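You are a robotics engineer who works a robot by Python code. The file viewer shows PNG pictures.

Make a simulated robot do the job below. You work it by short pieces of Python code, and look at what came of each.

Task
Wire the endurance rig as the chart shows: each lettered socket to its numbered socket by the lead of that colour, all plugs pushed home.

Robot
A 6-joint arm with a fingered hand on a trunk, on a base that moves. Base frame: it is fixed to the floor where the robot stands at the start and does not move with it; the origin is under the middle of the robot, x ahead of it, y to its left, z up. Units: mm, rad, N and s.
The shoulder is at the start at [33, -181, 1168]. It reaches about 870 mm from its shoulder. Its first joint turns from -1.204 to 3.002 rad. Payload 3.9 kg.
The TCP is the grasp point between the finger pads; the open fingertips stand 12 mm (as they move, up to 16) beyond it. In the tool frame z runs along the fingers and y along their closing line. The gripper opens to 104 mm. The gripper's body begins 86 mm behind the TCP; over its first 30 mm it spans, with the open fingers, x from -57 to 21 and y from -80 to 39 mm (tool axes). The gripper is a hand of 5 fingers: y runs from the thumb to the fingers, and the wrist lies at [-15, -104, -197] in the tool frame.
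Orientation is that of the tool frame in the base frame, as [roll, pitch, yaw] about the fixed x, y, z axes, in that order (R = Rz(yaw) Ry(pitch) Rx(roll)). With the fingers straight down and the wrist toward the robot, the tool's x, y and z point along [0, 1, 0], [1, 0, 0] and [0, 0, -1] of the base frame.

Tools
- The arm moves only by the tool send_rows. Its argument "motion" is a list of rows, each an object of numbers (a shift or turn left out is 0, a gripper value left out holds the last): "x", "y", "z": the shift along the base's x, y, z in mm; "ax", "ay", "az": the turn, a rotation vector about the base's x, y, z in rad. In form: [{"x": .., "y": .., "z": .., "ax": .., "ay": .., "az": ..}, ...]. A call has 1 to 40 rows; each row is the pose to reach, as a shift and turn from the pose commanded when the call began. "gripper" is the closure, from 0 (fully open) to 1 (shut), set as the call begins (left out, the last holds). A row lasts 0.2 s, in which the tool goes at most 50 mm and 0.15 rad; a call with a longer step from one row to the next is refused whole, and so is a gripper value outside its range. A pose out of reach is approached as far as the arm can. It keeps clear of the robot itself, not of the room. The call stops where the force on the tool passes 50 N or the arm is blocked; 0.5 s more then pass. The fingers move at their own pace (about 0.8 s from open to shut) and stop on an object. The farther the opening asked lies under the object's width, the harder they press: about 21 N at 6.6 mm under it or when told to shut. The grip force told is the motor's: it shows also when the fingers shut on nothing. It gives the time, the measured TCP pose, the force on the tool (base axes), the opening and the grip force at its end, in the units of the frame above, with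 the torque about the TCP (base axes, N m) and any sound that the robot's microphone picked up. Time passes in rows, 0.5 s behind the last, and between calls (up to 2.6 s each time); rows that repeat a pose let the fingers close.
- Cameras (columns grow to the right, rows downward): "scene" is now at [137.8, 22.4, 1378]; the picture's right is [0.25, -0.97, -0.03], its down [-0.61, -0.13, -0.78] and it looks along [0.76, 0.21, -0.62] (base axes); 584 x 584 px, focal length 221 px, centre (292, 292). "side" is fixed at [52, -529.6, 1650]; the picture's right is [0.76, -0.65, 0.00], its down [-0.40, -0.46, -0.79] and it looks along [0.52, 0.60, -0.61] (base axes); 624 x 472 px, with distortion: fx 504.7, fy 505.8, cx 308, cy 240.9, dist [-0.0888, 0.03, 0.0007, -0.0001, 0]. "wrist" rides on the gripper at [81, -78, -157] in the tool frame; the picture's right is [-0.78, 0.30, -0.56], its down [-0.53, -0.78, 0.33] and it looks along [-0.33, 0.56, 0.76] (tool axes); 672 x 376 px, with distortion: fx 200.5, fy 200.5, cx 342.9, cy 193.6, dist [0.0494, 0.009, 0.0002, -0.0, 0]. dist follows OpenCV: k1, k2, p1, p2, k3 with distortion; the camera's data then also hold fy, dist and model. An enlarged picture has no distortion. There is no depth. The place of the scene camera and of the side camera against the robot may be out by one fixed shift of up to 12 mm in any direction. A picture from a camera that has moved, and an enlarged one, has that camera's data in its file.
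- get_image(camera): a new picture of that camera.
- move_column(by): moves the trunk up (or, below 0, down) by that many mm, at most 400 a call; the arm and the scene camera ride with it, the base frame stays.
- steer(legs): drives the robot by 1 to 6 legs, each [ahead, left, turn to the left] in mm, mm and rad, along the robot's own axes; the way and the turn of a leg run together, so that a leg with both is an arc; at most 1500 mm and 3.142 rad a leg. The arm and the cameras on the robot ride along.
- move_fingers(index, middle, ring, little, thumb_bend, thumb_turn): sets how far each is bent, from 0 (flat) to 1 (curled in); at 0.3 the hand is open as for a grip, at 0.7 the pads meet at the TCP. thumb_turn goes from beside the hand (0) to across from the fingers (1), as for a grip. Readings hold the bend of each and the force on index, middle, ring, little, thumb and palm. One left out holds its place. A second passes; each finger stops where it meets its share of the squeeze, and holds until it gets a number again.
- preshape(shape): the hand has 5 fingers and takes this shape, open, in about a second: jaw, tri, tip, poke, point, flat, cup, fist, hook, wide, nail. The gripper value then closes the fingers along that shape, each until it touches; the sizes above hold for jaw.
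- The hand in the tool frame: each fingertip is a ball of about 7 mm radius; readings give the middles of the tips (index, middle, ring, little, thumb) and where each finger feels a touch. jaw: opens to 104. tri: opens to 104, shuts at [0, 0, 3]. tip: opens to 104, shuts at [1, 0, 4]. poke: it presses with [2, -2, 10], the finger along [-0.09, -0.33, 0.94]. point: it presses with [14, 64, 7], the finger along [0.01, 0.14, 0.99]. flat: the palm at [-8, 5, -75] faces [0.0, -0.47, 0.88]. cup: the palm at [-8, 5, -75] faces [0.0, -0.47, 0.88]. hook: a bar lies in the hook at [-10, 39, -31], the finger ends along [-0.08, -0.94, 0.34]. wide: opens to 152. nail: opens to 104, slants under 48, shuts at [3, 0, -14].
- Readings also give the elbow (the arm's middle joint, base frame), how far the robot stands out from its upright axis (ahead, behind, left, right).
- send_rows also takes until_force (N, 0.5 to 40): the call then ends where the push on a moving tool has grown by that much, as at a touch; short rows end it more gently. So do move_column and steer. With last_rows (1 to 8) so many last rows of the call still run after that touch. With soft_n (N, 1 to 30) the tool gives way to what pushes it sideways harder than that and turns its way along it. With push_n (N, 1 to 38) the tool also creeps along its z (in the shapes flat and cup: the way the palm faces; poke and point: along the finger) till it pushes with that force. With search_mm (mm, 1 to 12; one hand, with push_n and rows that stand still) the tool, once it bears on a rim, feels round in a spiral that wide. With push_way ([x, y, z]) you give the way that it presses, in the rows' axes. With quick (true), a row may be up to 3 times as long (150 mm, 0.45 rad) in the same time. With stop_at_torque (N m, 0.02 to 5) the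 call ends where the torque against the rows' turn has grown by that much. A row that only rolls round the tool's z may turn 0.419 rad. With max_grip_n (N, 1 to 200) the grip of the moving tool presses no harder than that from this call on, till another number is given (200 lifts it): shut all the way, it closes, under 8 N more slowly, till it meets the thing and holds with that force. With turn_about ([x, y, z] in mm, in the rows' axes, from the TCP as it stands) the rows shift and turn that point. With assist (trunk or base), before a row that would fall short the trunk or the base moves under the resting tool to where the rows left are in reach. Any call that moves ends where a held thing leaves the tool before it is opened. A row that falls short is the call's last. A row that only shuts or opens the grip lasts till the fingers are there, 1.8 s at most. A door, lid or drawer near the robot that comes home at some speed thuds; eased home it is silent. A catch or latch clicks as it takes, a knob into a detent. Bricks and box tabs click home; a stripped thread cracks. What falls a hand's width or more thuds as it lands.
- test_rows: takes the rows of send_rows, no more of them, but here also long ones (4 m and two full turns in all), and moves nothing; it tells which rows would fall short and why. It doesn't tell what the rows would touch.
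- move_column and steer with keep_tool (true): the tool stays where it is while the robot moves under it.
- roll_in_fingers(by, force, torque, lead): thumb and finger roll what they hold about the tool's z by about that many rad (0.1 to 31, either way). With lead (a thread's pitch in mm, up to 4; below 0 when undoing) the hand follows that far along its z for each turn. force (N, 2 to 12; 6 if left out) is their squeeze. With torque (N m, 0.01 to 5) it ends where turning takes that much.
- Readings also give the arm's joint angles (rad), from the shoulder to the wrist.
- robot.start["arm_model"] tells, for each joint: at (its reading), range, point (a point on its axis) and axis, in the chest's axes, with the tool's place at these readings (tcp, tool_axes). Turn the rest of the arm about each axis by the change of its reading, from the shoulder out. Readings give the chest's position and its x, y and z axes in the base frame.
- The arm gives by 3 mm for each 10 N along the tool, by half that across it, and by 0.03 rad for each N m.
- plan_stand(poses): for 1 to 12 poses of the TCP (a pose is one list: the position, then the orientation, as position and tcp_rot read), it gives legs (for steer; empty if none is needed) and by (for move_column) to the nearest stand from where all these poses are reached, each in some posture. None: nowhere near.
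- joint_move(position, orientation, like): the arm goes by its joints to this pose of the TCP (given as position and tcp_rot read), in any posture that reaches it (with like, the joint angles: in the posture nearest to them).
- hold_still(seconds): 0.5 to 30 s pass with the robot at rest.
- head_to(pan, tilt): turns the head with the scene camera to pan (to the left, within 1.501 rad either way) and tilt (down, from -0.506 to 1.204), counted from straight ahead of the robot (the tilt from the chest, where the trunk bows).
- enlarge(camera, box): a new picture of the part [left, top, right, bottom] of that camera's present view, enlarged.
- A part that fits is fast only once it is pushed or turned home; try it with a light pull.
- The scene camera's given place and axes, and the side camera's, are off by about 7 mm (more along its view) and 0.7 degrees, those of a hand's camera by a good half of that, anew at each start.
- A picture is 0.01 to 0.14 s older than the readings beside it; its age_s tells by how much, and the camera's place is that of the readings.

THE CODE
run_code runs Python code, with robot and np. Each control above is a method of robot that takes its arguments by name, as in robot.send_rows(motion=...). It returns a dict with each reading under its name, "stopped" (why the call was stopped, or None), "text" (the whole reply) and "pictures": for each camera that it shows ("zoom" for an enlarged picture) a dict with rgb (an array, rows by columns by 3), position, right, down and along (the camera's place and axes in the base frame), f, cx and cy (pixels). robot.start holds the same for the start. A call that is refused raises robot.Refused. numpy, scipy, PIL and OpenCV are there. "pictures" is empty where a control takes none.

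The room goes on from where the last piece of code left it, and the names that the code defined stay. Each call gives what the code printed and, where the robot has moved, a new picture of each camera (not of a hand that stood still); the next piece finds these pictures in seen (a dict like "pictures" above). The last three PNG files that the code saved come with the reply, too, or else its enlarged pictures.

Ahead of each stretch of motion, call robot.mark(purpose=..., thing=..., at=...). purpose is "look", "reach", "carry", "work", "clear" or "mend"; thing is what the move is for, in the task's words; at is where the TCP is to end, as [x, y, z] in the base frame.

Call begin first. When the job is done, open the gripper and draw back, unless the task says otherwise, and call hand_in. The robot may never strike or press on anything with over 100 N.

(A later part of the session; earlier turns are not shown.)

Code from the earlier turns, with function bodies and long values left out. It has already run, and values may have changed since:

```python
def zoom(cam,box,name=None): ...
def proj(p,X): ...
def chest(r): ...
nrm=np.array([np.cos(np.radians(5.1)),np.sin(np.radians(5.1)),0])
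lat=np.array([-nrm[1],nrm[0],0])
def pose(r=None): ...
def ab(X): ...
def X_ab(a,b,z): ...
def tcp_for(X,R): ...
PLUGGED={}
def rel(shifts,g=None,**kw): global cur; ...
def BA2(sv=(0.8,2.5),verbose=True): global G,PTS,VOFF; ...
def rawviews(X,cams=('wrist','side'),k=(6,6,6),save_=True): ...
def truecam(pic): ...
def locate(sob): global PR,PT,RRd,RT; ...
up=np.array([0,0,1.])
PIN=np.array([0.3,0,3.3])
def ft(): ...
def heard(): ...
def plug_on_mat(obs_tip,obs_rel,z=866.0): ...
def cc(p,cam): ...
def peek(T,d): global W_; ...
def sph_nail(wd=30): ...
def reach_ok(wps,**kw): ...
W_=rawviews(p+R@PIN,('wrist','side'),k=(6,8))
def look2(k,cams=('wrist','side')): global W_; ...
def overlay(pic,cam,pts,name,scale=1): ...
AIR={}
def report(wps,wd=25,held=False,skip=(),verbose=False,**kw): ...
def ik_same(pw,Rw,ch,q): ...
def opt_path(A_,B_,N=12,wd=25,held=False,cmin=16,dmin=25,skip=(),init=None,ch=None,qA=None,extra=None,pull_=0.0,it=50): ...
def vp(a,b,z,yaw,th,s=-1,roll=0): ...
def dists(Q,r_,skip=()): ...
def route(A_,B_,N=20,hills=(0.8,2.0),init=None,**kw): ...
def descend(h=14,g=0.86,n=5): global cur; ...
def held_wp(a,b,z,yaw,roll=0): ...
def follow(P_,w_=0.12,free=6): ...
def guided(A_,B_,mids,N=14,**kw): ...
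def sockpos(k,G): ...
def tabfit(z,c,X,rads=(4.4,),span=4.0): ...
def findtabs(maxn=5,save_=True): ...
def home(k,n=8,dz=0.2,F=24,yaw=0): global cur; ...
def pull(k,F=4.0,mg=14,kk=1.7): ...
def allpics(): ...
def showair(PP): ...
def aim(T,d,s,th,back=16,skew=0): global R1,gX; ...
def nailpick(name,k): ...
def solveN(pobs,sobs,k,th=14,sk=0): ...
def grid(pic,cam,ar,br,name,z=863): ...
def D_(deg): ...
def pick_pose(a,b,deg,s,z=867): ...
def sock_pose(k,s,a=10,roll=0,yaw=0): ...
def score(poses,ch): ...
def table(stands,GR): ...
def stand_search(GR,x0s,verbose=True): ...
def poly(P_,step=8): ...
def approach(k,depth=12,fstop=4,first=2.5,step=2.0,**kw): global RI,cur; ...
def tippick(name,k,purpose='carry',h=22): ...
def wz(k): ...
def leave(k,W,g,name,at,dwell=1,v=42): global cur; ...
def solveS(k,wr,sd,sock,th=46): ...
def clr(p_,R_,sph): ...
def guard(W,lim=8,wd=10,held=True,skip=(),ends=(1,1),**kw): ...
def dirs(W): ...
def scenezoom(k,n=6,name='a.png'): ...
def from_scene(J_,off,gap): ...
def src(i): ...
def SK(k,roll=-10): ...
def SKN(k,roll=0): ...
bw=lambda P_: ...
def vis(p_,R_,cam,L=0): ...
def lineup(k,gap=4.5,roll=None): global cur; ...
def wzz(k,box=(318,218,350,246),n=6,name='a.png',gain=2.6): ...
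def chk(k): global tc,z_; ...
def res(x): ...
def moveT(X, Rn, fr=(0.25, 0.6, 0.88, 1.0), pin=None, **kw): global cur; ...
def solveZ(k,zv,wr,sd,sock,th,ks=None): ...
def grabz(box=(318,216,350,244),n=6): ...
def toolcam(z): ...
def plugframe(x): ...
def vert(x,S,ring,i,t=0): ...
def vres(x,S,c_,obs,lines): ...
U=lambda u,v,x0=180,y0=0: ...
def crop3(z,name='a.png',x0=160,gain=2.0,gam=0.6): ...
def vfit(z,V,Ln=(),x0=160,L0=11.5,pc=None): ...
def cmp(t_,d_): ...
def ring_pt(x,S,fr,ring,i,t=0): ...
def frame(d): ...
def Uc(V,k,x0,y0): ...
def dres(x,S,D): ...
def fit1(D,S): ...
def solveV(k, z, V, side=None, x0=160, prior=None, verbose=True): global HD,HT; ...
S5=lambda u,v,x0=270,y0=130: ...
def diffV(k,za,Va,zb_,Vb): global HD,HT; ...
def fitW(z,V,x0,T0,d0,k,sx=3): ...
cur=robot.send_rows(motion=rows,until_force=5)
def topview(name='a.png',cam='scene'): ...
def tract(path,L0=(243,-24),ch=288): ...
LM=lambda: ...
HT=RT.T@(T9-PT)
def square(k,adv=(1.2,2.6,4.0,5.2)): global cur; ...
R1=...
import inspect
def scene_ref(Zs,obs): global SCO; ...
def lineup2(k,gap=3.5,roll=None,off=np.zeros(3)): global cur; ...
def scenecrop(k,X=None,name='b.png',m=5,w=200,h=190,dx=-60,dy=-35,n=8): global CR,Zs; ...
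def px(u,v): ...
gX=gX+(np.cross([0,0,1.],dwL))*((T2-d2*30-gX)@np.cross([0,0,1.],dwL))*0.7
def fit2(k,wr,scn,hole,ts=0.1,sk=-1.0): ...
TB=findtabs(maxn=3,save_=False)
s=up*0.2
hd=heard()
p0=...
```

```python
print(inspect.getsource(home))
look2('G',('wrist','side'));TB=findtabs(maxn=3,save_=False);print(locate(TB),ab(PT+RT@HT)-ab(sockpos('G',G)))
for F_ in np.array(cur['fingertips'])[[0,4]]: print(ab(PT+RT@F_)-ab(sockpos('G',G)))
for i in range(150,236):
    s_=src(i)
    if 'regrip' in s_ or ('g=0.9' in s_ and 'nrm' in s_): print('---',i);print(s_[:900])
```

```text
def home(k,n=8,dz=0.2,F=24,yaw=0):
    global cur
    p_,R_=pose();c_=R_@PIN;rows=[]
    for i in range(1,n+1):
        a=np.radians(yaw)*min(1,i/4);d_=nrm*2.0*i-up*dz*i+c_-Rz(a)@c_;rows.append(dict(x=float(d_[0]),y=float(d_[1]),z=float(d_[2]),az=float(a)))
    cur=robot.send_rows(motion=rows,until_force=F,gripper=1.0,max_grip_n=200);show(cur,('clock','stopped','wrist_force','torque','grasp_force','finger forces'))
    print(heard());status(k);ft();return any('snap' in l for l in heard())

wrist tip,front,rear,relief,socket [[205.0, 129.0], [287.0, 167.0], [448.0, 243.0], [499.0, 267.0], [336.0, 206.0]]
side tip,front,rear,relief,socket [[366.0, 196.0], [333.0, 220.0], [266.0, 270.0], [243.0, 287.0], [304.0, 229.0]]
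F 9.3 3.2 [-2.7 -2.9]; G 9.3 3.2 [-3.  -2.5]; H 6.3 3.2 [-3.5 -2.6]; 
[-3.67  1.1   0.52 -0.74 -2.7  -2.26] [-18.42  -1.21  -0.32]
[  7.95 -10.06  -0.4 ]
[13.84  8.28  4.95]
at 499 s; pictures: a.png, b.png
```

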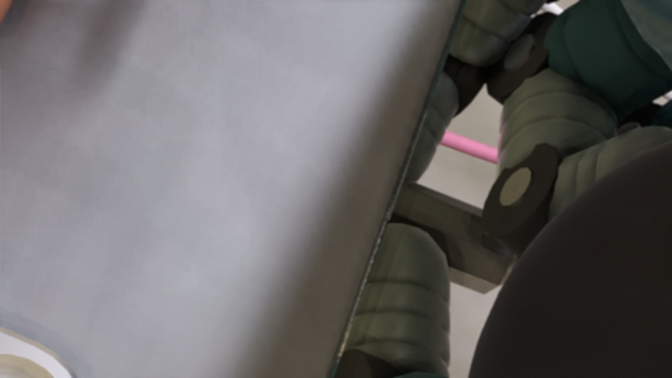

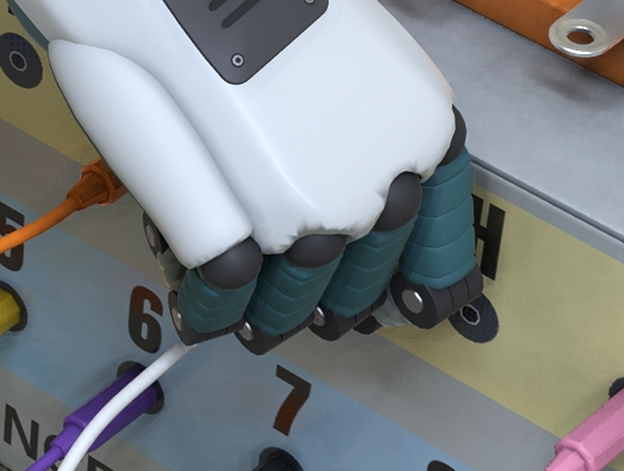

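```python
p0,_=pose();robot.mark(purpose='mend',thing='white plug in socket G (fingers slid forward)',at=(p0-nrm*16).tolist())
rel([-nrm*7,-nrm*11.8+up*0.4]);ft();print(heard(),ab(pose()[0])-ab(p0))
look2('G',('wrist',));TB=findtabs(maxn=3,save_=False);print(locate(TB),ab(PT+RT@HT)-ab(sockpos('G',G)))
for F_ in np.array(cur['fingertips'])[[0,4]]: print(ab(PT+RT@F_)-ab(sockpos('G',G)))
print(ab(PT+RT@PIN)-ab(sockpos('G',G)),proj(truecam(W_['wrist']),[sockpos('G',G)-nrm*x for x in (25,28,31,34)]).round().tolist())
acc=scenecrop('G',m=5,w=150,h=170,dx=-55,dy=-30,name='b.png')
```

```text
{'clock': 500.2, 'stopped': None, 'position': [648.0, -57.4, 991.4], 'wrist_force': [-1.0, -0.9, 1.5], 'torque': [0.01, 0.0, -0.02], 'grip_width': 5.3, 'grasp_force': 21.2, 'finger forces': [19.0, 0.1, 0.1, 0.1, 19.1, 0.1]}
  tips [4.3, 7.4, -13.6] [-0.4, -10.5, -15.6] touch [[3.3, 3.9, -12.2], None, None, None, [-0.5, -6.5, -13.9]]
[] [2.71 1.23 1.1 ]
wrist tip,front,rear,relief,socket [[205.0, 129.0], [287.0, 167.0], [448.0, 243.0], [499.0, 267.0], [310.0, 191.0]]
F 8.2 3.2 [-1.  -2.4]; G 8.6 3.2 [-1.5 -2. ]; H 6.4 3.2 [-2.3 -2.2]; 
[-2.32  1.4   0.34 -1.07 -1.73 -3.9 ] [-15.32  -0.44  -0.31]
[11.02 -9.36 -0.44]
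[15.81  8.32  2.87]
[12.88 -2.07  1.03] [[449.0, 245.0], [466.0, 253.0], [484.0, 261.0], [501.0, 269.0]]
socket,tip,front,rear,relief [[278.0, 153.0], [206.0, -39.0], [276.0, 137.0], [407.0, 464.0], [456.0, 587.0]]
at 500 s; pictures: scene, wrist, side, a.png, b.png
```

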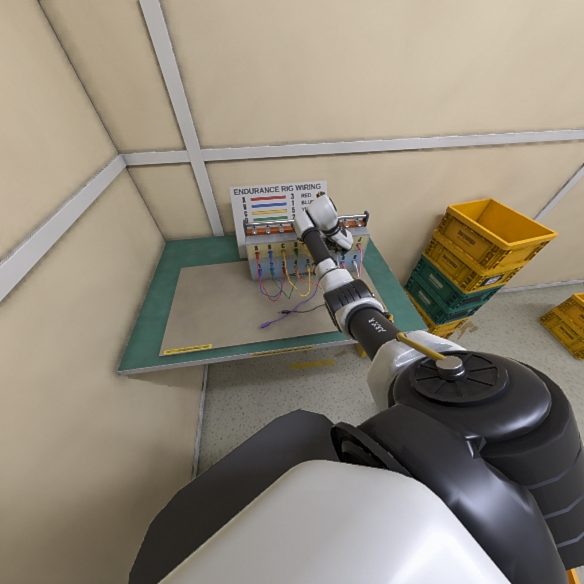

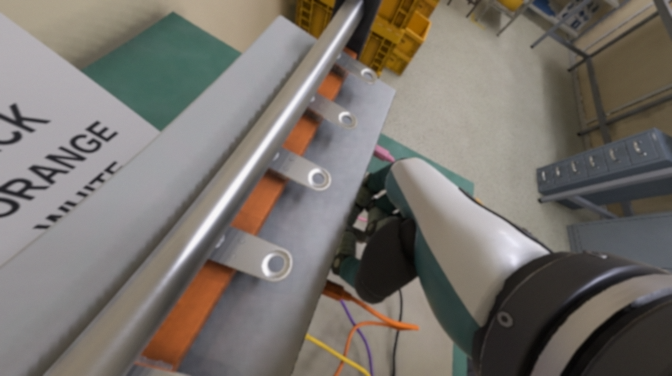

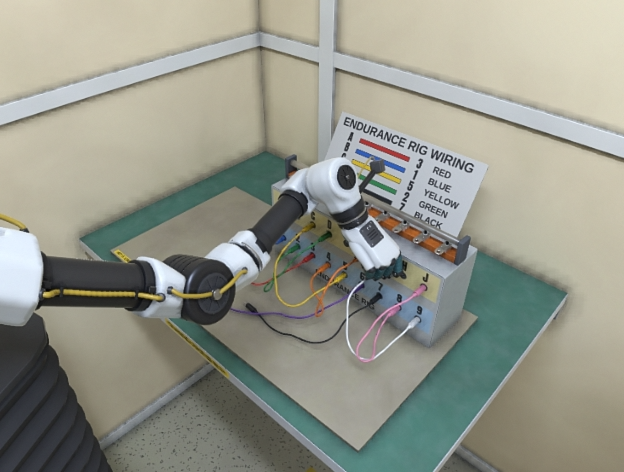

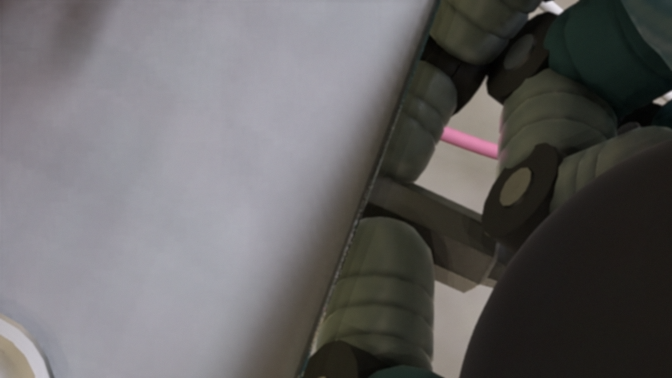

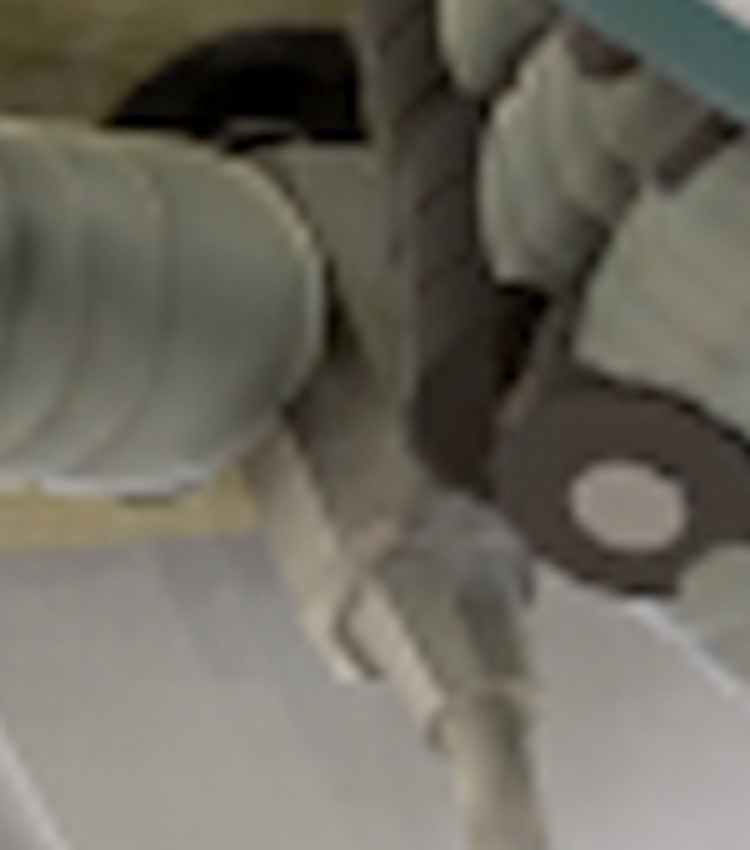

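```python
p0,_=pose();d_=-nrm*13+lat*0.7-up*0.3
rel([up*0.2,d_*0.5,d_],g=0.87);ft();print(heard(),ab(pose()[0])-ab(p0))
look2('G',('wrist',));TB=findtabs(maxn=3,save_=False);print(locate(TB))
for F_ in np.array(cur['fingertips'])[[0,4]]: print(ab(PT+RT@F_)-ab(sockpos('G',G)))
print(ab(PT+RT@PIN)-ab(sockpos('G',G)),proj(truecam(W_['wrist']),[sockpos('G',G)-nrm*x for x in (6,31,40)]).round().tolist())
acc=scenecrop('G',m=5,w=150,h=170,dx=-55,dy=-30,name='b.png')
```

```text
{'clock': 501.7, 'stopped': None, 'position': [633.6, -58.8, 989.4], 'wrist_force': [-0.3, -0.8, 0.6], 'torque': [0.0, -0.02, -0.01], 'grip_width': 13.3, 'grasp_force': 0.1, 'finger forces': [0.0, 0.0, 0.0, 0.0, 0.1, 0.0]}
  tips [2.4, 14.6, -12.9] [1.8, -15.0, -15.4] touch None
[] [14.47 -0.18 -2.  ]
wrist tip,front,rear,relief,socket [[205.0, 129.0], [287.0, 167.0], [448.0, 243.0], [499.0, 267.0], [235.0, 144.0]]
F 9.6 3.2 [-1.6 -1.9]; G 6.9 3.2 [-1.7 -1.9]; H 5.8 3.2 [-3.1 -3.1]; 
[-2.76  1.13 -0.59  0.52 -1.54 -7.42]
[ 26.19 -15.3   -4.2 ]
[26.89 13.7   2.23]
[26.24 -1.06 -0.59] [[259.0, 145.0], [411.0, 216.0], [464.0, 241.0]]
socket,tip,front,rear,relief [[282.0, 157.0], [255.0, 167.0], [326.0, 346.0], [459.0, 679.0], [509.0, 803.0]]
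at 502 s; pictures: scene, wrist, side, a.png, b.png
```

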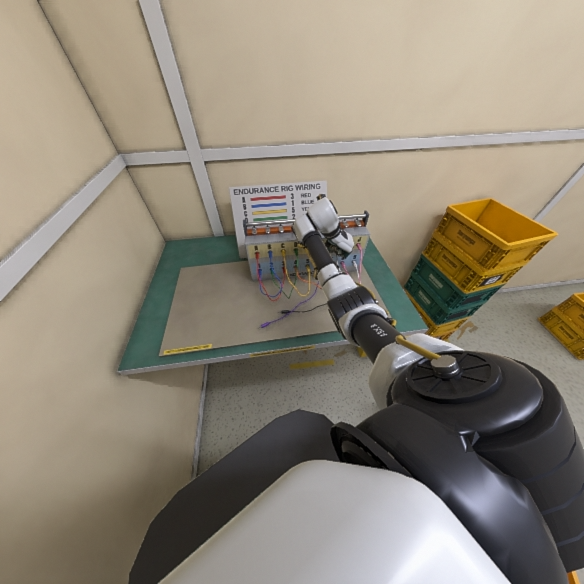

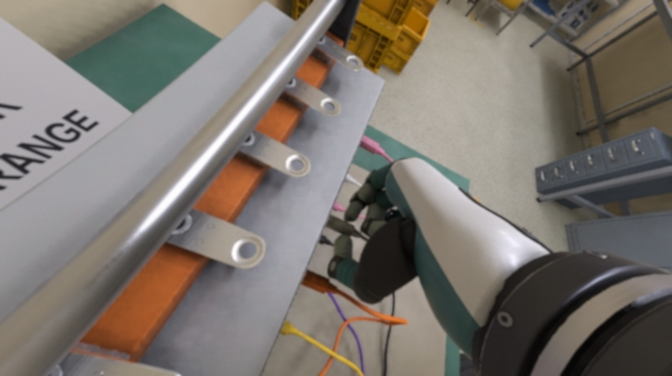

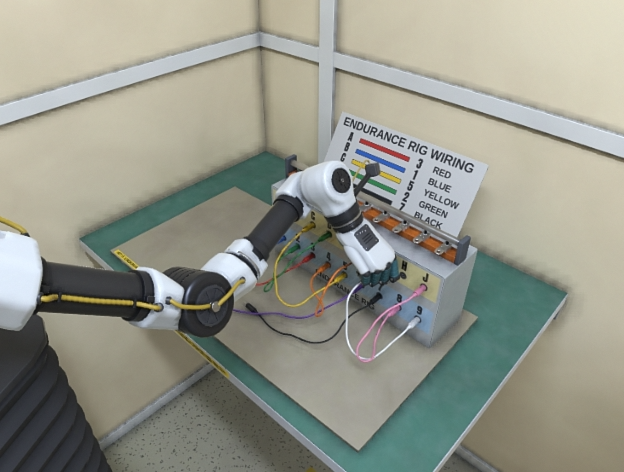

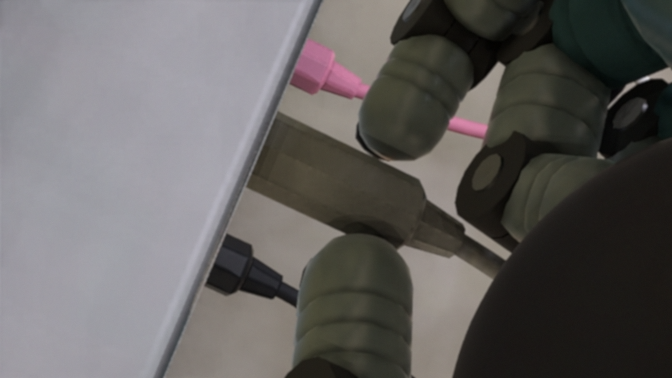

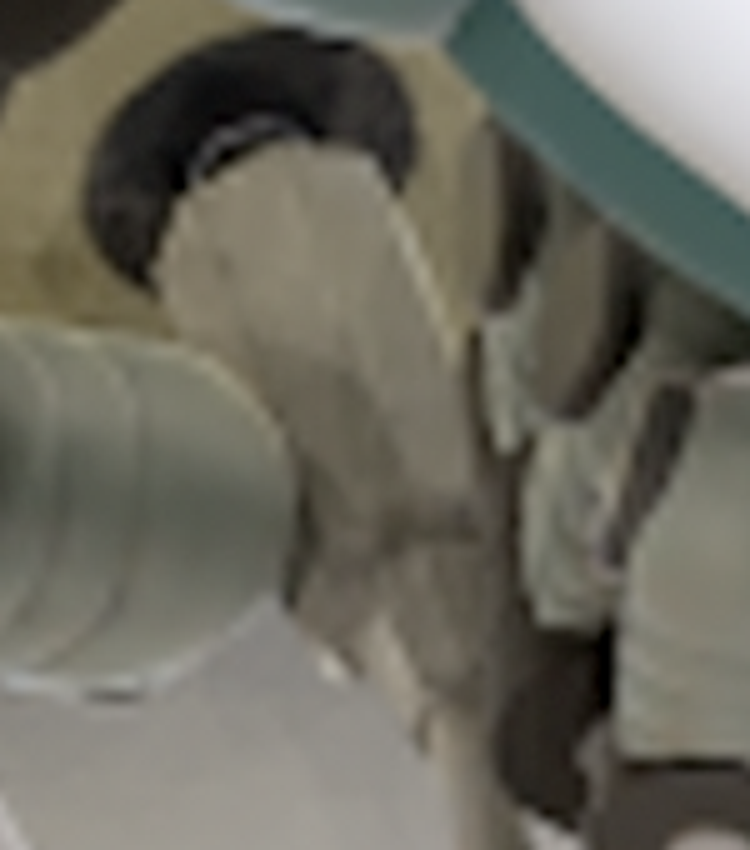

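```python
s=lat*0.8+up*1.0+nrm*0.3
robot.mark(purpose='work',thing='white plug into socket G',at=(pose()[0]+s+nrm*15).tolist())
p0,_=pose()
rel([s,s,s]+[s+nrm*2.1*i+lat*0.1*min(i,7)+up*0.04*min(i,7) for i in range(1,12)],until_force=28,g=1.0,max_grip_n=200);ft();hd=heard();print(hd,ab(pose()[0])-ab(p0))
look2('G',('wrist',));TB=findtabs(maxn=3,save_=False);print(locate(TB))
for F_ in np.array(cur['fingertips'])[[0,4]]: print(ab(PT+RT@F_)-ab(sockpos('G',G)))
print(proj(truecam(W_['wrist']),[sockpos('G',G)-nrm*x for x in (24.7,31)]).round().tolist())
acc=scenecrop('G',m=5,w=150,h=170,dx=-55,dy=-30,name='b.png')
```

```text
{'clock': 504.9, 'stopped': None, 'position': [648.0, -56.3, 990.3], 'wrist_force': [-20.1, -0.3, 1.8], 'torque': [-0.01, -0.28, -0.1], 'grip_width': 6.6, 'grasp_force': 21.7, 'finger forces': [16.6, 0.0, 0.1, 0.0, 18.3, 0.1]}
  tips [5.0, 8.9, -13.5] [-2.1, -10.3, -17.0] touch [[3.7, 4.8, -12.9], None, None, None, [-1.9, -6.3, -15.1]]
['heard: snap'] [-14.56   1.28   0.9 ]
wrist tip,front,rear,relief,socket [[205.0, 129.0], [287.0, 167.0], [448.0, 243.0], [499.0, 267.0], [332.0, 199.0]]
F 8.1 3.2 [-3.4 -3.1]; G 8.7 3.2 [-3.4 -3.2]; H 5.5 3.2 [-3.4 -3.2]; 
[-4.2   1.   -0.17 -0.59 -2.81  0.09]
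[  8.5  -10.43  -0.18]
[15.89  8.47  4.23]
[[458.0, 246.0], [494.0, 263.0]]
socket,tip,front,rear,relief [[281.0, 155.0], [193.0, -63.0], [262.0, 110.0], [391.0, 431.0], [439.0, 551.0]]
at 505 s; pictures: scene, wrist, side, a.png, b.png
```

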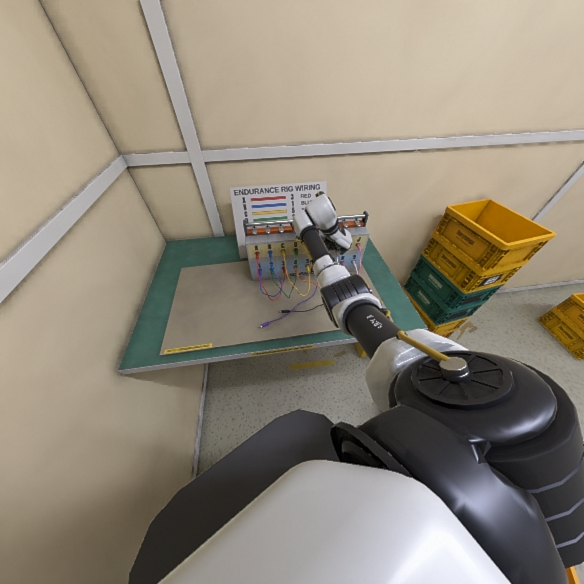

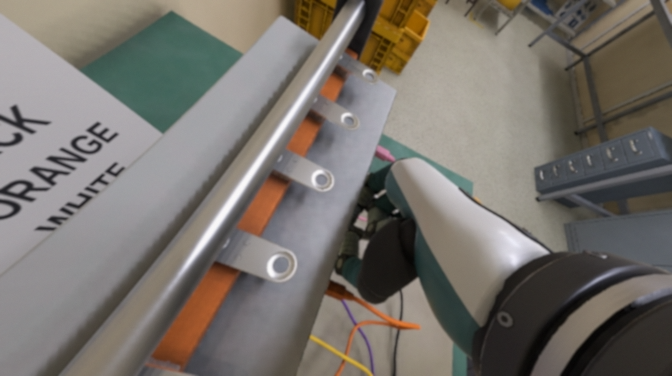

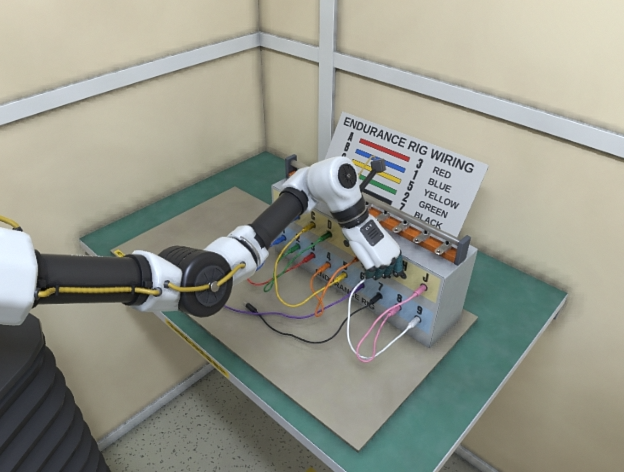

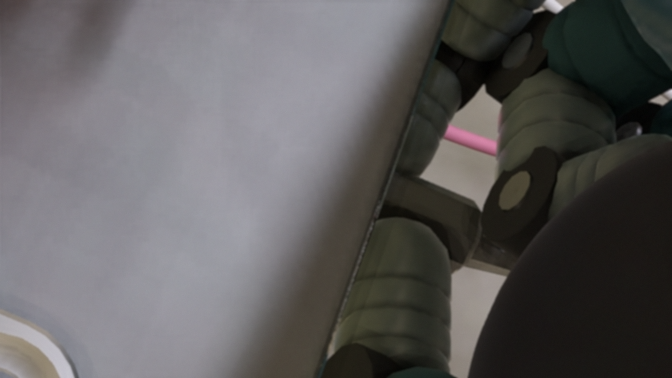

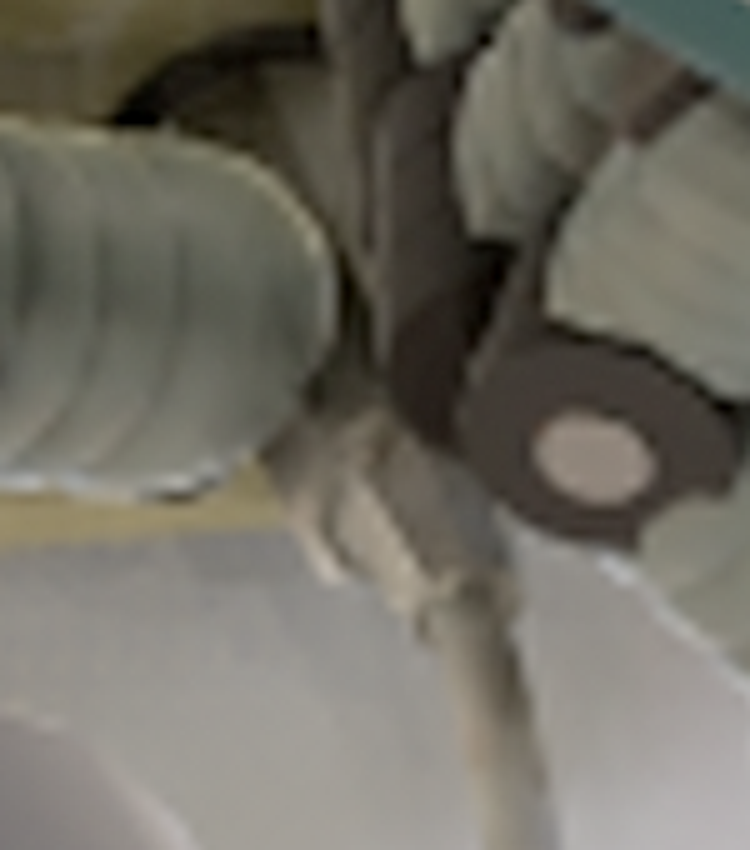

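```python
p0,_=pose();f=pull('G',F=3.5,kk=1.75);ft();print(ab(pose()[0])-ab(p0));PLUGGED['G']='white'
acc=scenecrop('G',m=4,w=150,h=160,dx=-55,dy=-30,name='c.png')
V=rawviews(X_ab(223,0,866),('scene',),k=(16,));cn=cc(V['scene'],'scene');print(proj(cn,[X_ab(232,21,866),X_ab(214,-24,866)]).round())
PP=[('side',zoom('side',[310,260,440,380],'b.png'))]
```

```text
{'clock': 505.8, 'stopped': None, 'position': [644.3, -57.5, 990.9], 'wrist_force': [0.6, -2.0, -0.6], 'torque': [0.04, -0.02, -0.04], 'grip_width': 6.2, 'grasp_force': 14.4, 'finger forces': [14.1, 0.1, 0.0, 0.1, 10.3, 0.1]}
pull force 0.4 []
  tips [6.8, 10.1, -13.1] [0.5, -11.8, -16.2] touch [[6.9, 4.5, -11.9], None, None, None, [1.3, -5.6, -15.2]]
[ 3.79 -0.88  0.6 ]
socket,tip,front,rear,relief [[225.0, 124.0], [154.0, -53.0], [210.0, 87.0], [314.0, 348.0], [352.0, 445.0]]
[[210. 353.]
 [413. 260.]]
at 506 s; pictures: scene, wrist, side, c.png, a.png, b.png
```

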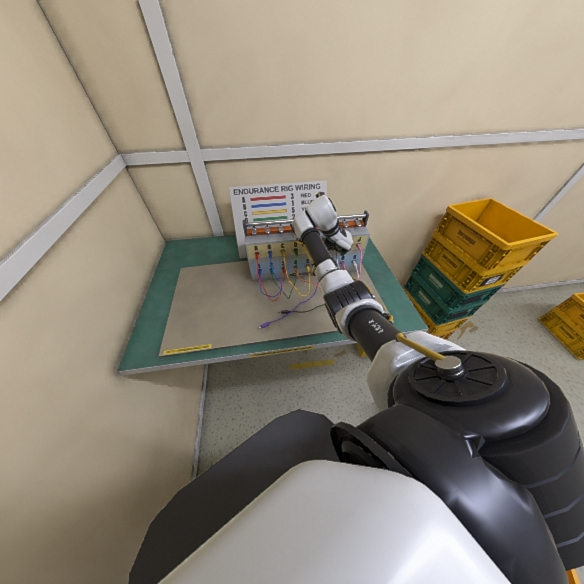

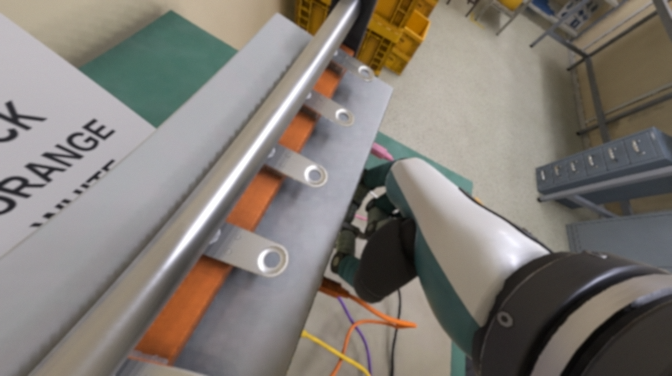

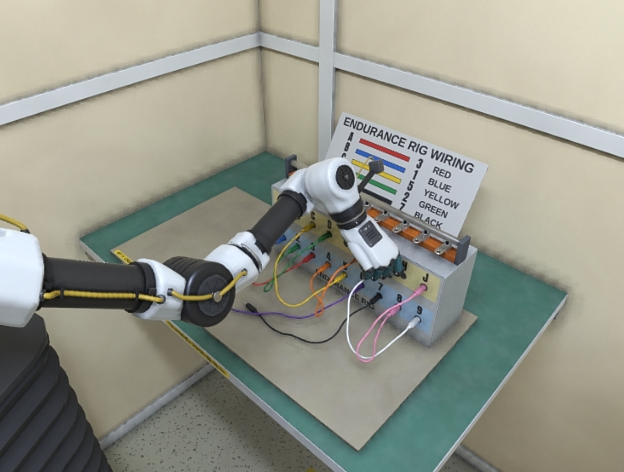

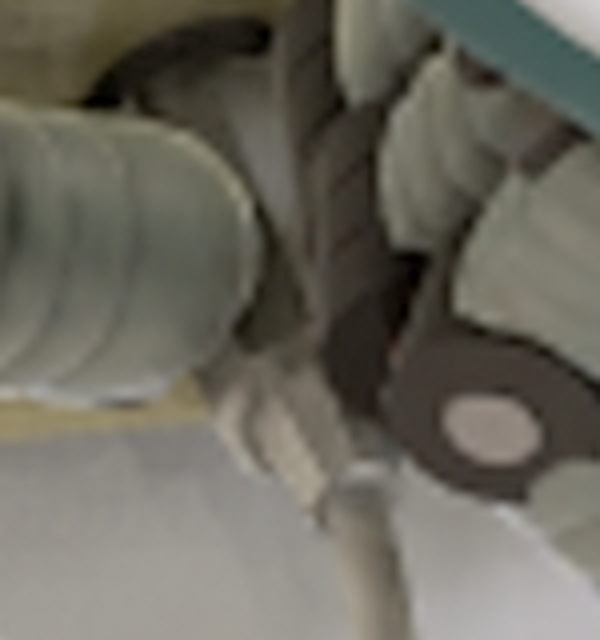

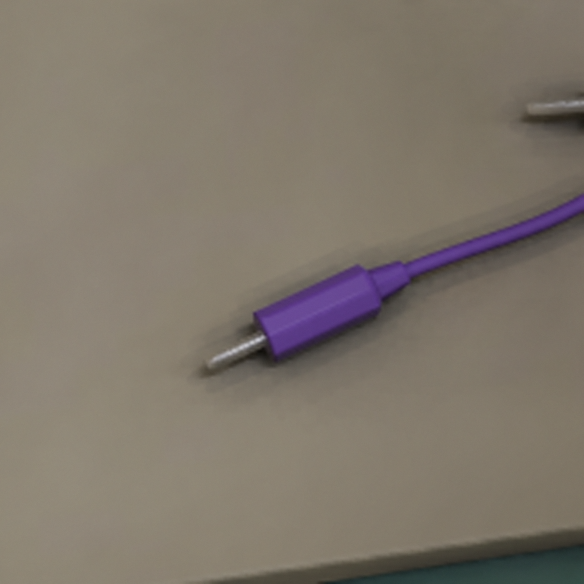

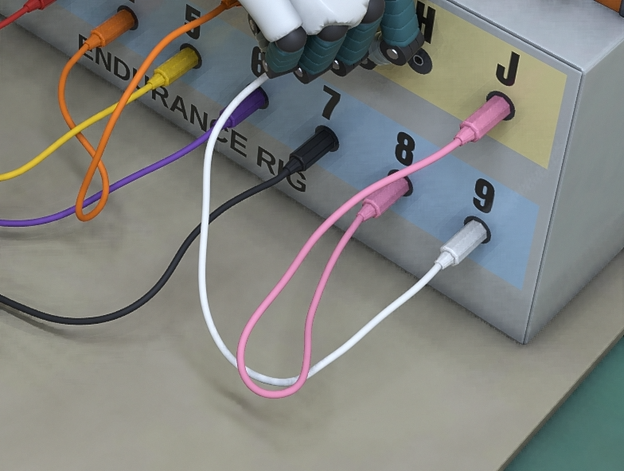

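```python
rel([-nrm*2.2+lat*0.0]);print('pull',round(np.array(cur['wrist_force'])@nrm,1),heard())
acc=scenecrop('G',m=4,w=150,h=160,dx=-55,dy=-30,name='b.png')
TuL,duL=plug_on_mat([(cn,206,368)],[(cn,409,270)])
cs=cc(PP[0][1],'side')
# loops by hand, checked against the side view
AIR['white']=poly([(36,-384,919),(70,-382,905),(105,-372,885),(132,-350,876),(142,-325,895),(132,-305,935),(105,-295,975),(70,-290,998),(36,-288,1004)],3)
AIR['pink']=poly([(36,-336,919),(68,-344,901),(96,-357,888),(125,-366,885),(146,-366,905),(138,-368,945),(108,-374,978),(73,-380,999),(36,-384,1004)],3)
AIR['black']=poly([(36,-288,919),(65,-280,905),(100,-268,880),(135,-255,864)],3)
overlay(PP[0][1],'side',[X_ab(*x_) for k_ in ('pink','white','black','orange','purple') for x_ in AIR[k_][::1]],'c.png')
aim(TuL,duL,1,14,18);print(clr(tcp_for(gX,R1),R1,sph_nail(14)),score([(tcp_for(gX,R1),R1)],chest(cur)))
```

```text
{'clock': 506.3, 'stopped': None, 'position': [645.2, -57.1, 992.1], 'wrist_force': [2.6, -3.0, 0.3], 'torque': [0.01, 0.07, -0.05], 'grip_width': 6.2, 'grasp_force': 13.8, 'finger forces': [13.1, 0.0, 0.1, 0.0, 10.1, 0.1]}
pull 2.3 []
socket,tip,front,rear,relief [[226.0, 123.0], [155.0, -53.0], [211.0, 87.0], [314.0, 348.0], [353.0, 445.0]]
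tip [235.69  21.96 866.  ] dir 118.0 len 48.9
{'rig': (171.1, 'lmcp'), 'rail': (193.1, 'lmcp'), 'mat': (0.0, 'itip'), 'plugs': (128.8, 'lmcp'), 'cords': (15.7, 'lmcp')} [(np.float64(0.10673382841133319), np.float64(221.61), array([ 0.04,  0.08,  0.  ,  1.78,  0.24, -1.15,  0.16]))]
at 506 s; pictures: scene, wrist, side, b.png, c.png
```

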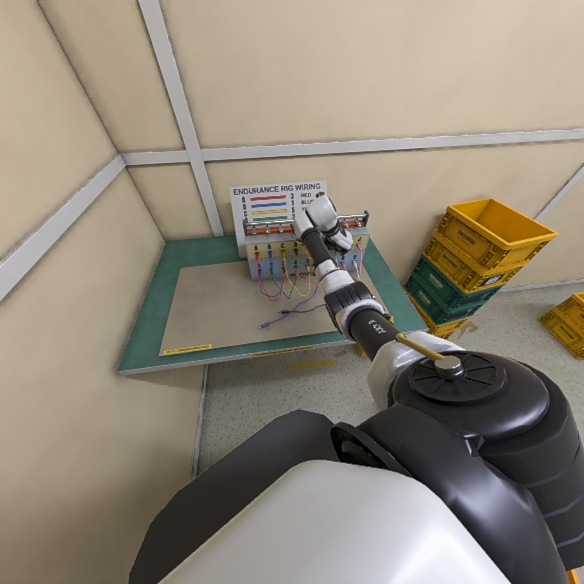

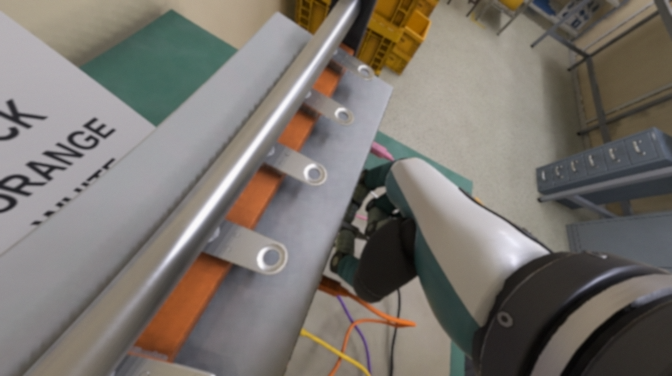

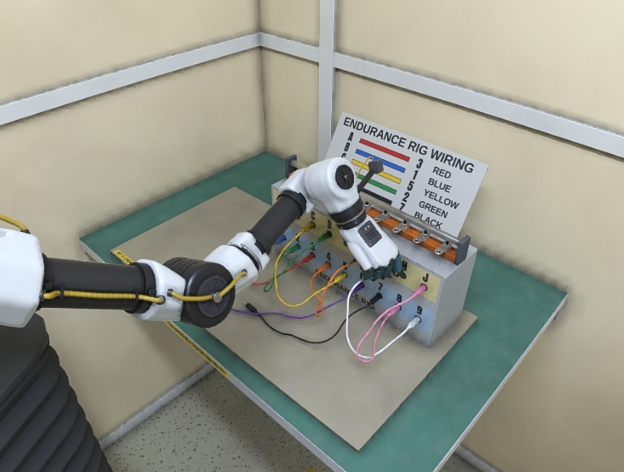

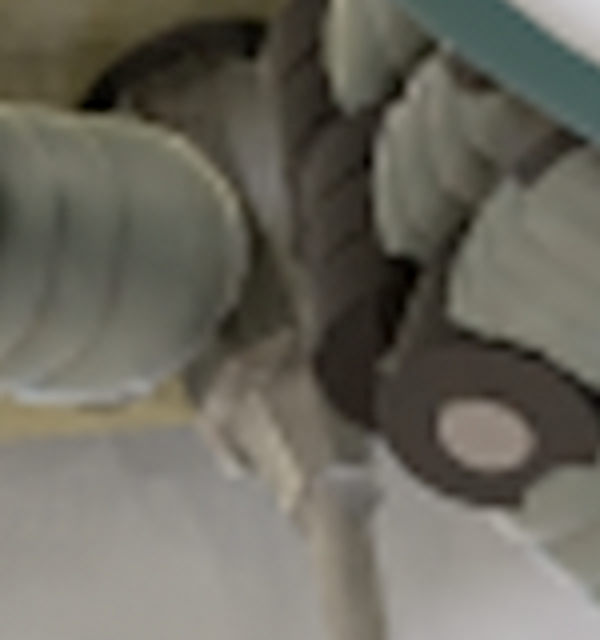

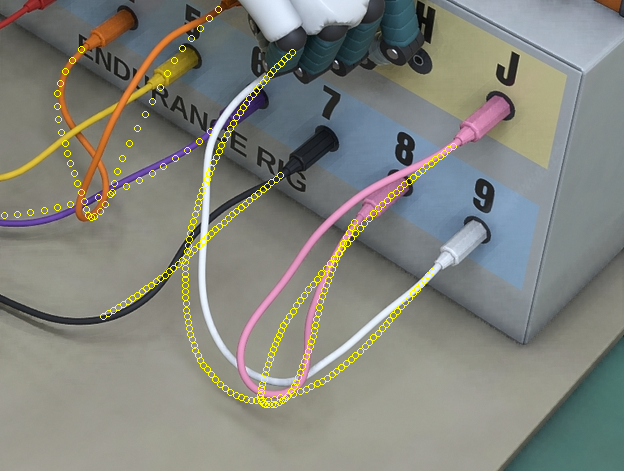

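```python
p,R=pose();A_=(p-nrm*10+up*26,R);B_=(tcp_for(gX+up*50+duL*4,R1),R1)
W=[(p-nrm*2+up*4-lat*0.8,R),(p-nrm*6+up*15-lat*0.8,R),A_]+route(A_,B_,N=20,wd=18,cmin=26,skip=('purple',))+[(tcp_for(gX+up*14,R1),R1)]
ok=report(W,wd=16,skip=('purple',)) and guard(W,lim=10,wd=16,held=False,ends=(2,1),skip=('purple',));print(ok);dirs(W)
print(reach_ok(W+[(tcp_for(gX-up*3,R1),R1)]))
```

```text
rows 18 det 153.9 margin 0.11 err 0.0 dq 0.17 {'rig': (12.9, 'tip', 0), 'rail': (34.9, 'tip', 0), 'mat': (14.0, 'itip', 17), 'plugs': (14.3, 'itip', 0), 'cords': (11.5, 'lmcp', 17)}
 pinch [[21, -291, 1029], [31, -277, 1045], [42, -259, 1050], [53, -241, 1050], [65, -222, 1047], [78, -203, 1044], [92, -184, 1039], [106, -164, 1033], [122, -144, 1028], [139, -124, 1021], [156, -103, 1014], [174, -82, 1005], [190, -61, 993], [204, -43, 975], [215, -26, 954], [222, -11, 931], [225, -4, 902], [223, -7, 882]]
every row is in reach
clearances [13, 21, 28, 33, 33, 38, 46, 42, 33, 30, 27, 31, 25, 29, 26, 22, 15, 11]
True
[(5, 0, -8), (5, 0, -8), (5, 0, -8), (11, 1, -8), (16, 1, -8), (22, 2, -8), (28, 3, -8), (34, 3, -8), (40, 4, -8), (46, 5, -7), (51, 5, -6), (57, 5, -6), (63, 6, -5), (69, 6, -4), (74, 6, -3), (80, 6, -2), (85, 5, -1), (91, 5, 0), (96, 4, 0), (102, 3, 0), (107, 2, 1), (113, 1, 0), (119, 1, 0), (119, 1, 0)]
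every row is in reach
True
at 506 s; pictures: scene, wrist, side
```

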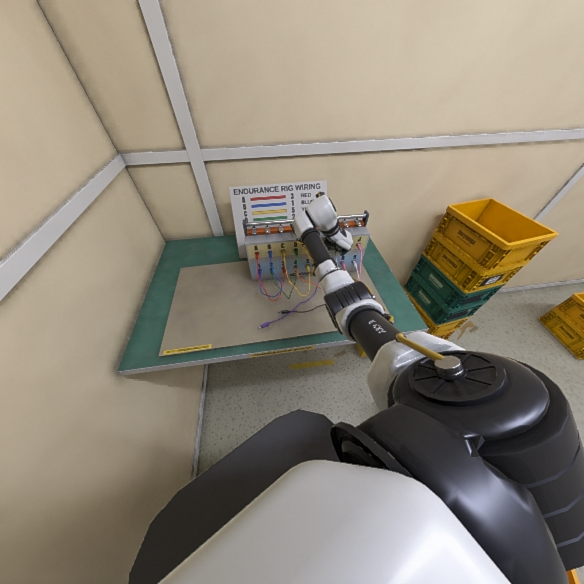

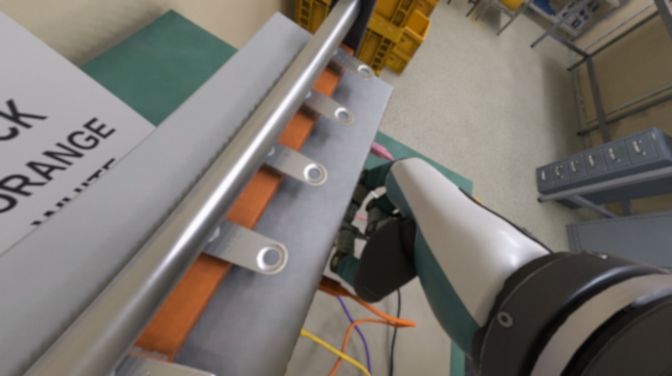

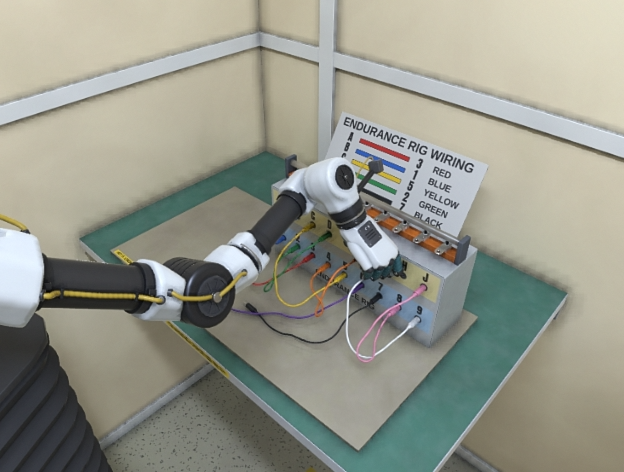

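```python
leave('G',W,0.862,'purple lead, left plug',tcp_for(gX,R1));ft();peek(TuL,duL)
```

```text
every row is in reach
{'clock': 511.2, 'stopped': None, 'position': [409.1, 206.8, 865.3], 'tcp_rot': [3.139, -0.248, 2.059], 'wrist_force': [-0.7, -0.1, -0.5], 'grip_width': 14.5, 'grasp_force': 0.0, 'joint angles': [0.044, 0.087, 0.0, 1.824, 0.239, -1.194, 0.168]}
[] err [-0.75  0.04 -1.53]
  tips [2.8, 14.6, -13.2] [2.2, -15.2, -15.1] touch None
wrist fingers [[370.0, 105.0], [322.0, 282.0]] pinch,tip,relief [[322.0, 208.0], [139.0, 125.0], [418.0, 257.0]]
side fingers [[341.0, 192.0], [289.0, 259.0]] pinch,tip,relief [[323.0, 255.0], [226.0, 231.0], [381.0, 275.0]]
at 511 s; pictures: scene, wrist, side, a.png, b.png
```

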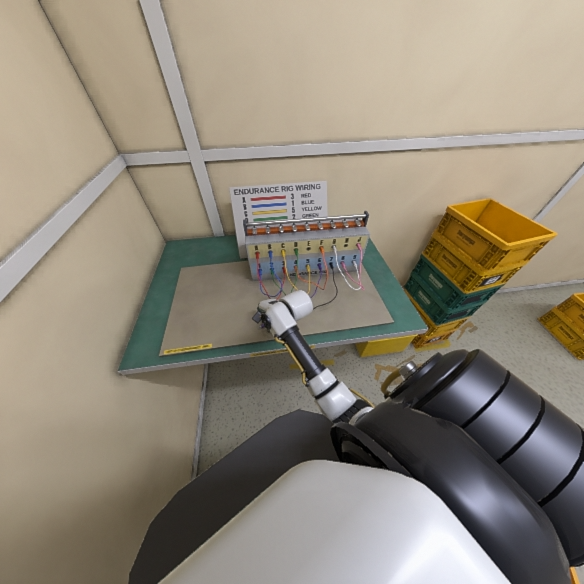

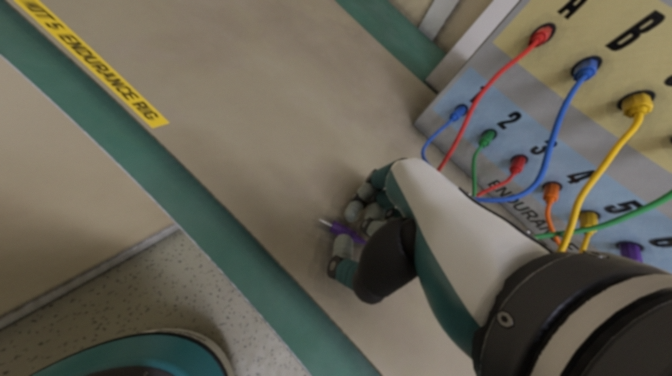

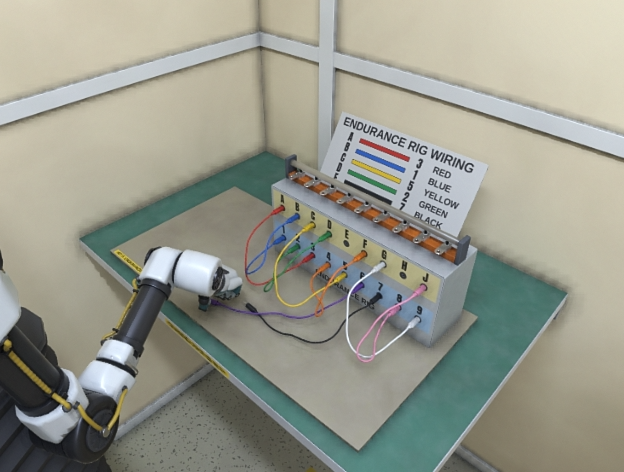

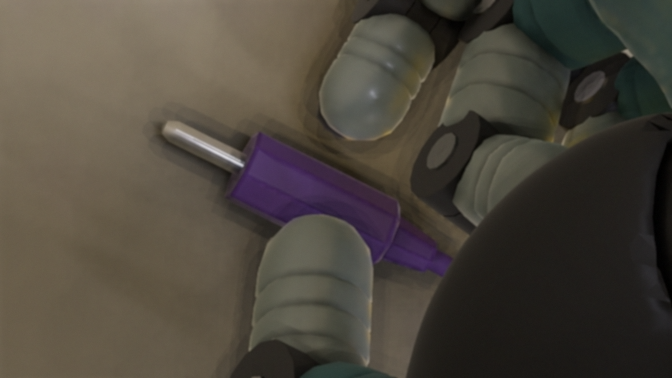

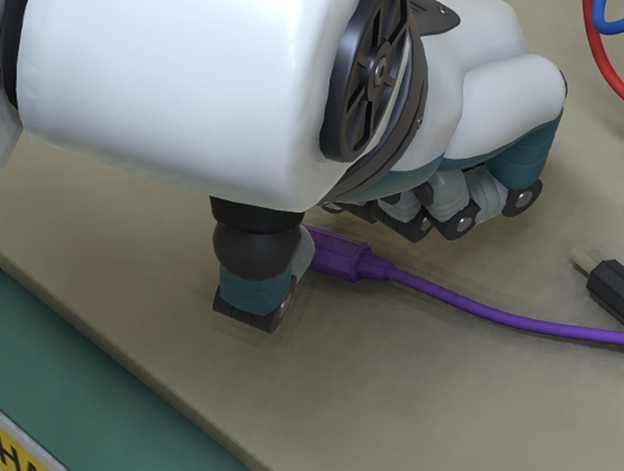

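```python
cw=cc(W_['wrist'],'wrist');TuL,duL=plug_on_mat([(cw,163,128)],[(cw,433,259)])
g_old=gX.copy();aim(TuL,duL,1,14,18.5);print(gX-g_old);R1=pose()[1]
nailpick('purple lead, left plug','H')
```

```text
tip [233.13  19.22 866.  ] dir 117.5 len 48.2
[ 2.77 -3.08  0.  ]
{'clock': 511.9, 'stopped': None, 'position': [411.5, 204.0, 854.3], 'wrist_force': [0.5, -0.4, -1.2], 'torque': [0.01, -0.02, -0.02], 'grip_width': 14.5, 'grasp_force': 0.1, 'finger forces': [0.0, 0.1, 0.1, 0.0, 0.1, 0.0]}
{'clock': 512.7, 'stopped': None, 'position': [413.1, 204.8, 851.8], 'wrist_force': [-0.7, -1.3, 1.5], 'torque': [0.0, -0.02, -0.02], 'grip_width': 14.5, 'grasp_force': 0.1, 'finger forces': [0.8, 0.0, 0.0, 0.1, 0.3, 0.0]}
  tips [2.8, 14.6, -13.2] [2.2, -15.2, -15.1] touch [[-0.3, 16.1, -6.7], None, None, None, None]
  pinch [220.35  -9.12 866.47] target [220.89 -10.12 867.5 ]
True 866.469950114774
{'clock': 514.8, 'stopped': None, 'position': [412.2, 203.9, 850.7], 'wrist_force': [1.0, -0.3, 2.6], 'torque': [0.03, -0.03, 0.03], 'grip_width': 8.3, 'grasp_force': 11.2, 'finger forces': [9.5, 0.0, 0.1, 0.1, 8.8, 0.0]}
  tips [4.6, 10.4, -13.9] [3.6, -10.2, -16.2] touch [[2.7, 7.2, -12.7], None, None, None, [2.4, -5.9, -15.2]]
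  pinch [221.32  -9.94 865.37]
[[2.7, 7.2, -12.7], None, None, None, [2.4, -5.9, -15.2]]
{'clock': 515.8, 'stopped': None, 'position': [411.3, 202.5, 872.5], 'wrist_force': [0.3, 0.6, 0.0], 'torque': [0.0, -0.03, 0.03], 'grip_width': 7.8, 'grasp_force': 11.1, 'finger forces': [7.5, 0.0, 0.1, 0.1, 7.8, 0.0]}
  tips [2.7, 9.3, -14.2] [3.6, -10.2, -16.2] touch [[3.7, 5.7, -13.3], None, None, None, [2.9, -5.9, -15.2]]
True
wrist tip,front,rear,relief,socket [[203.0, 132.0], [285.0, 172.0], [448.0, 249.0], [499.0, 274.0], [3180.0, 641.0]]
side tip,front,rear,relief,socket [[246.0, 218.0], [288.0, 230.0], [374.0, 255.0], [402.0, 263.0], [1841.0, 88.0]]
at 516 s; pictures: scene, wrist, side, a.png, b.png
```

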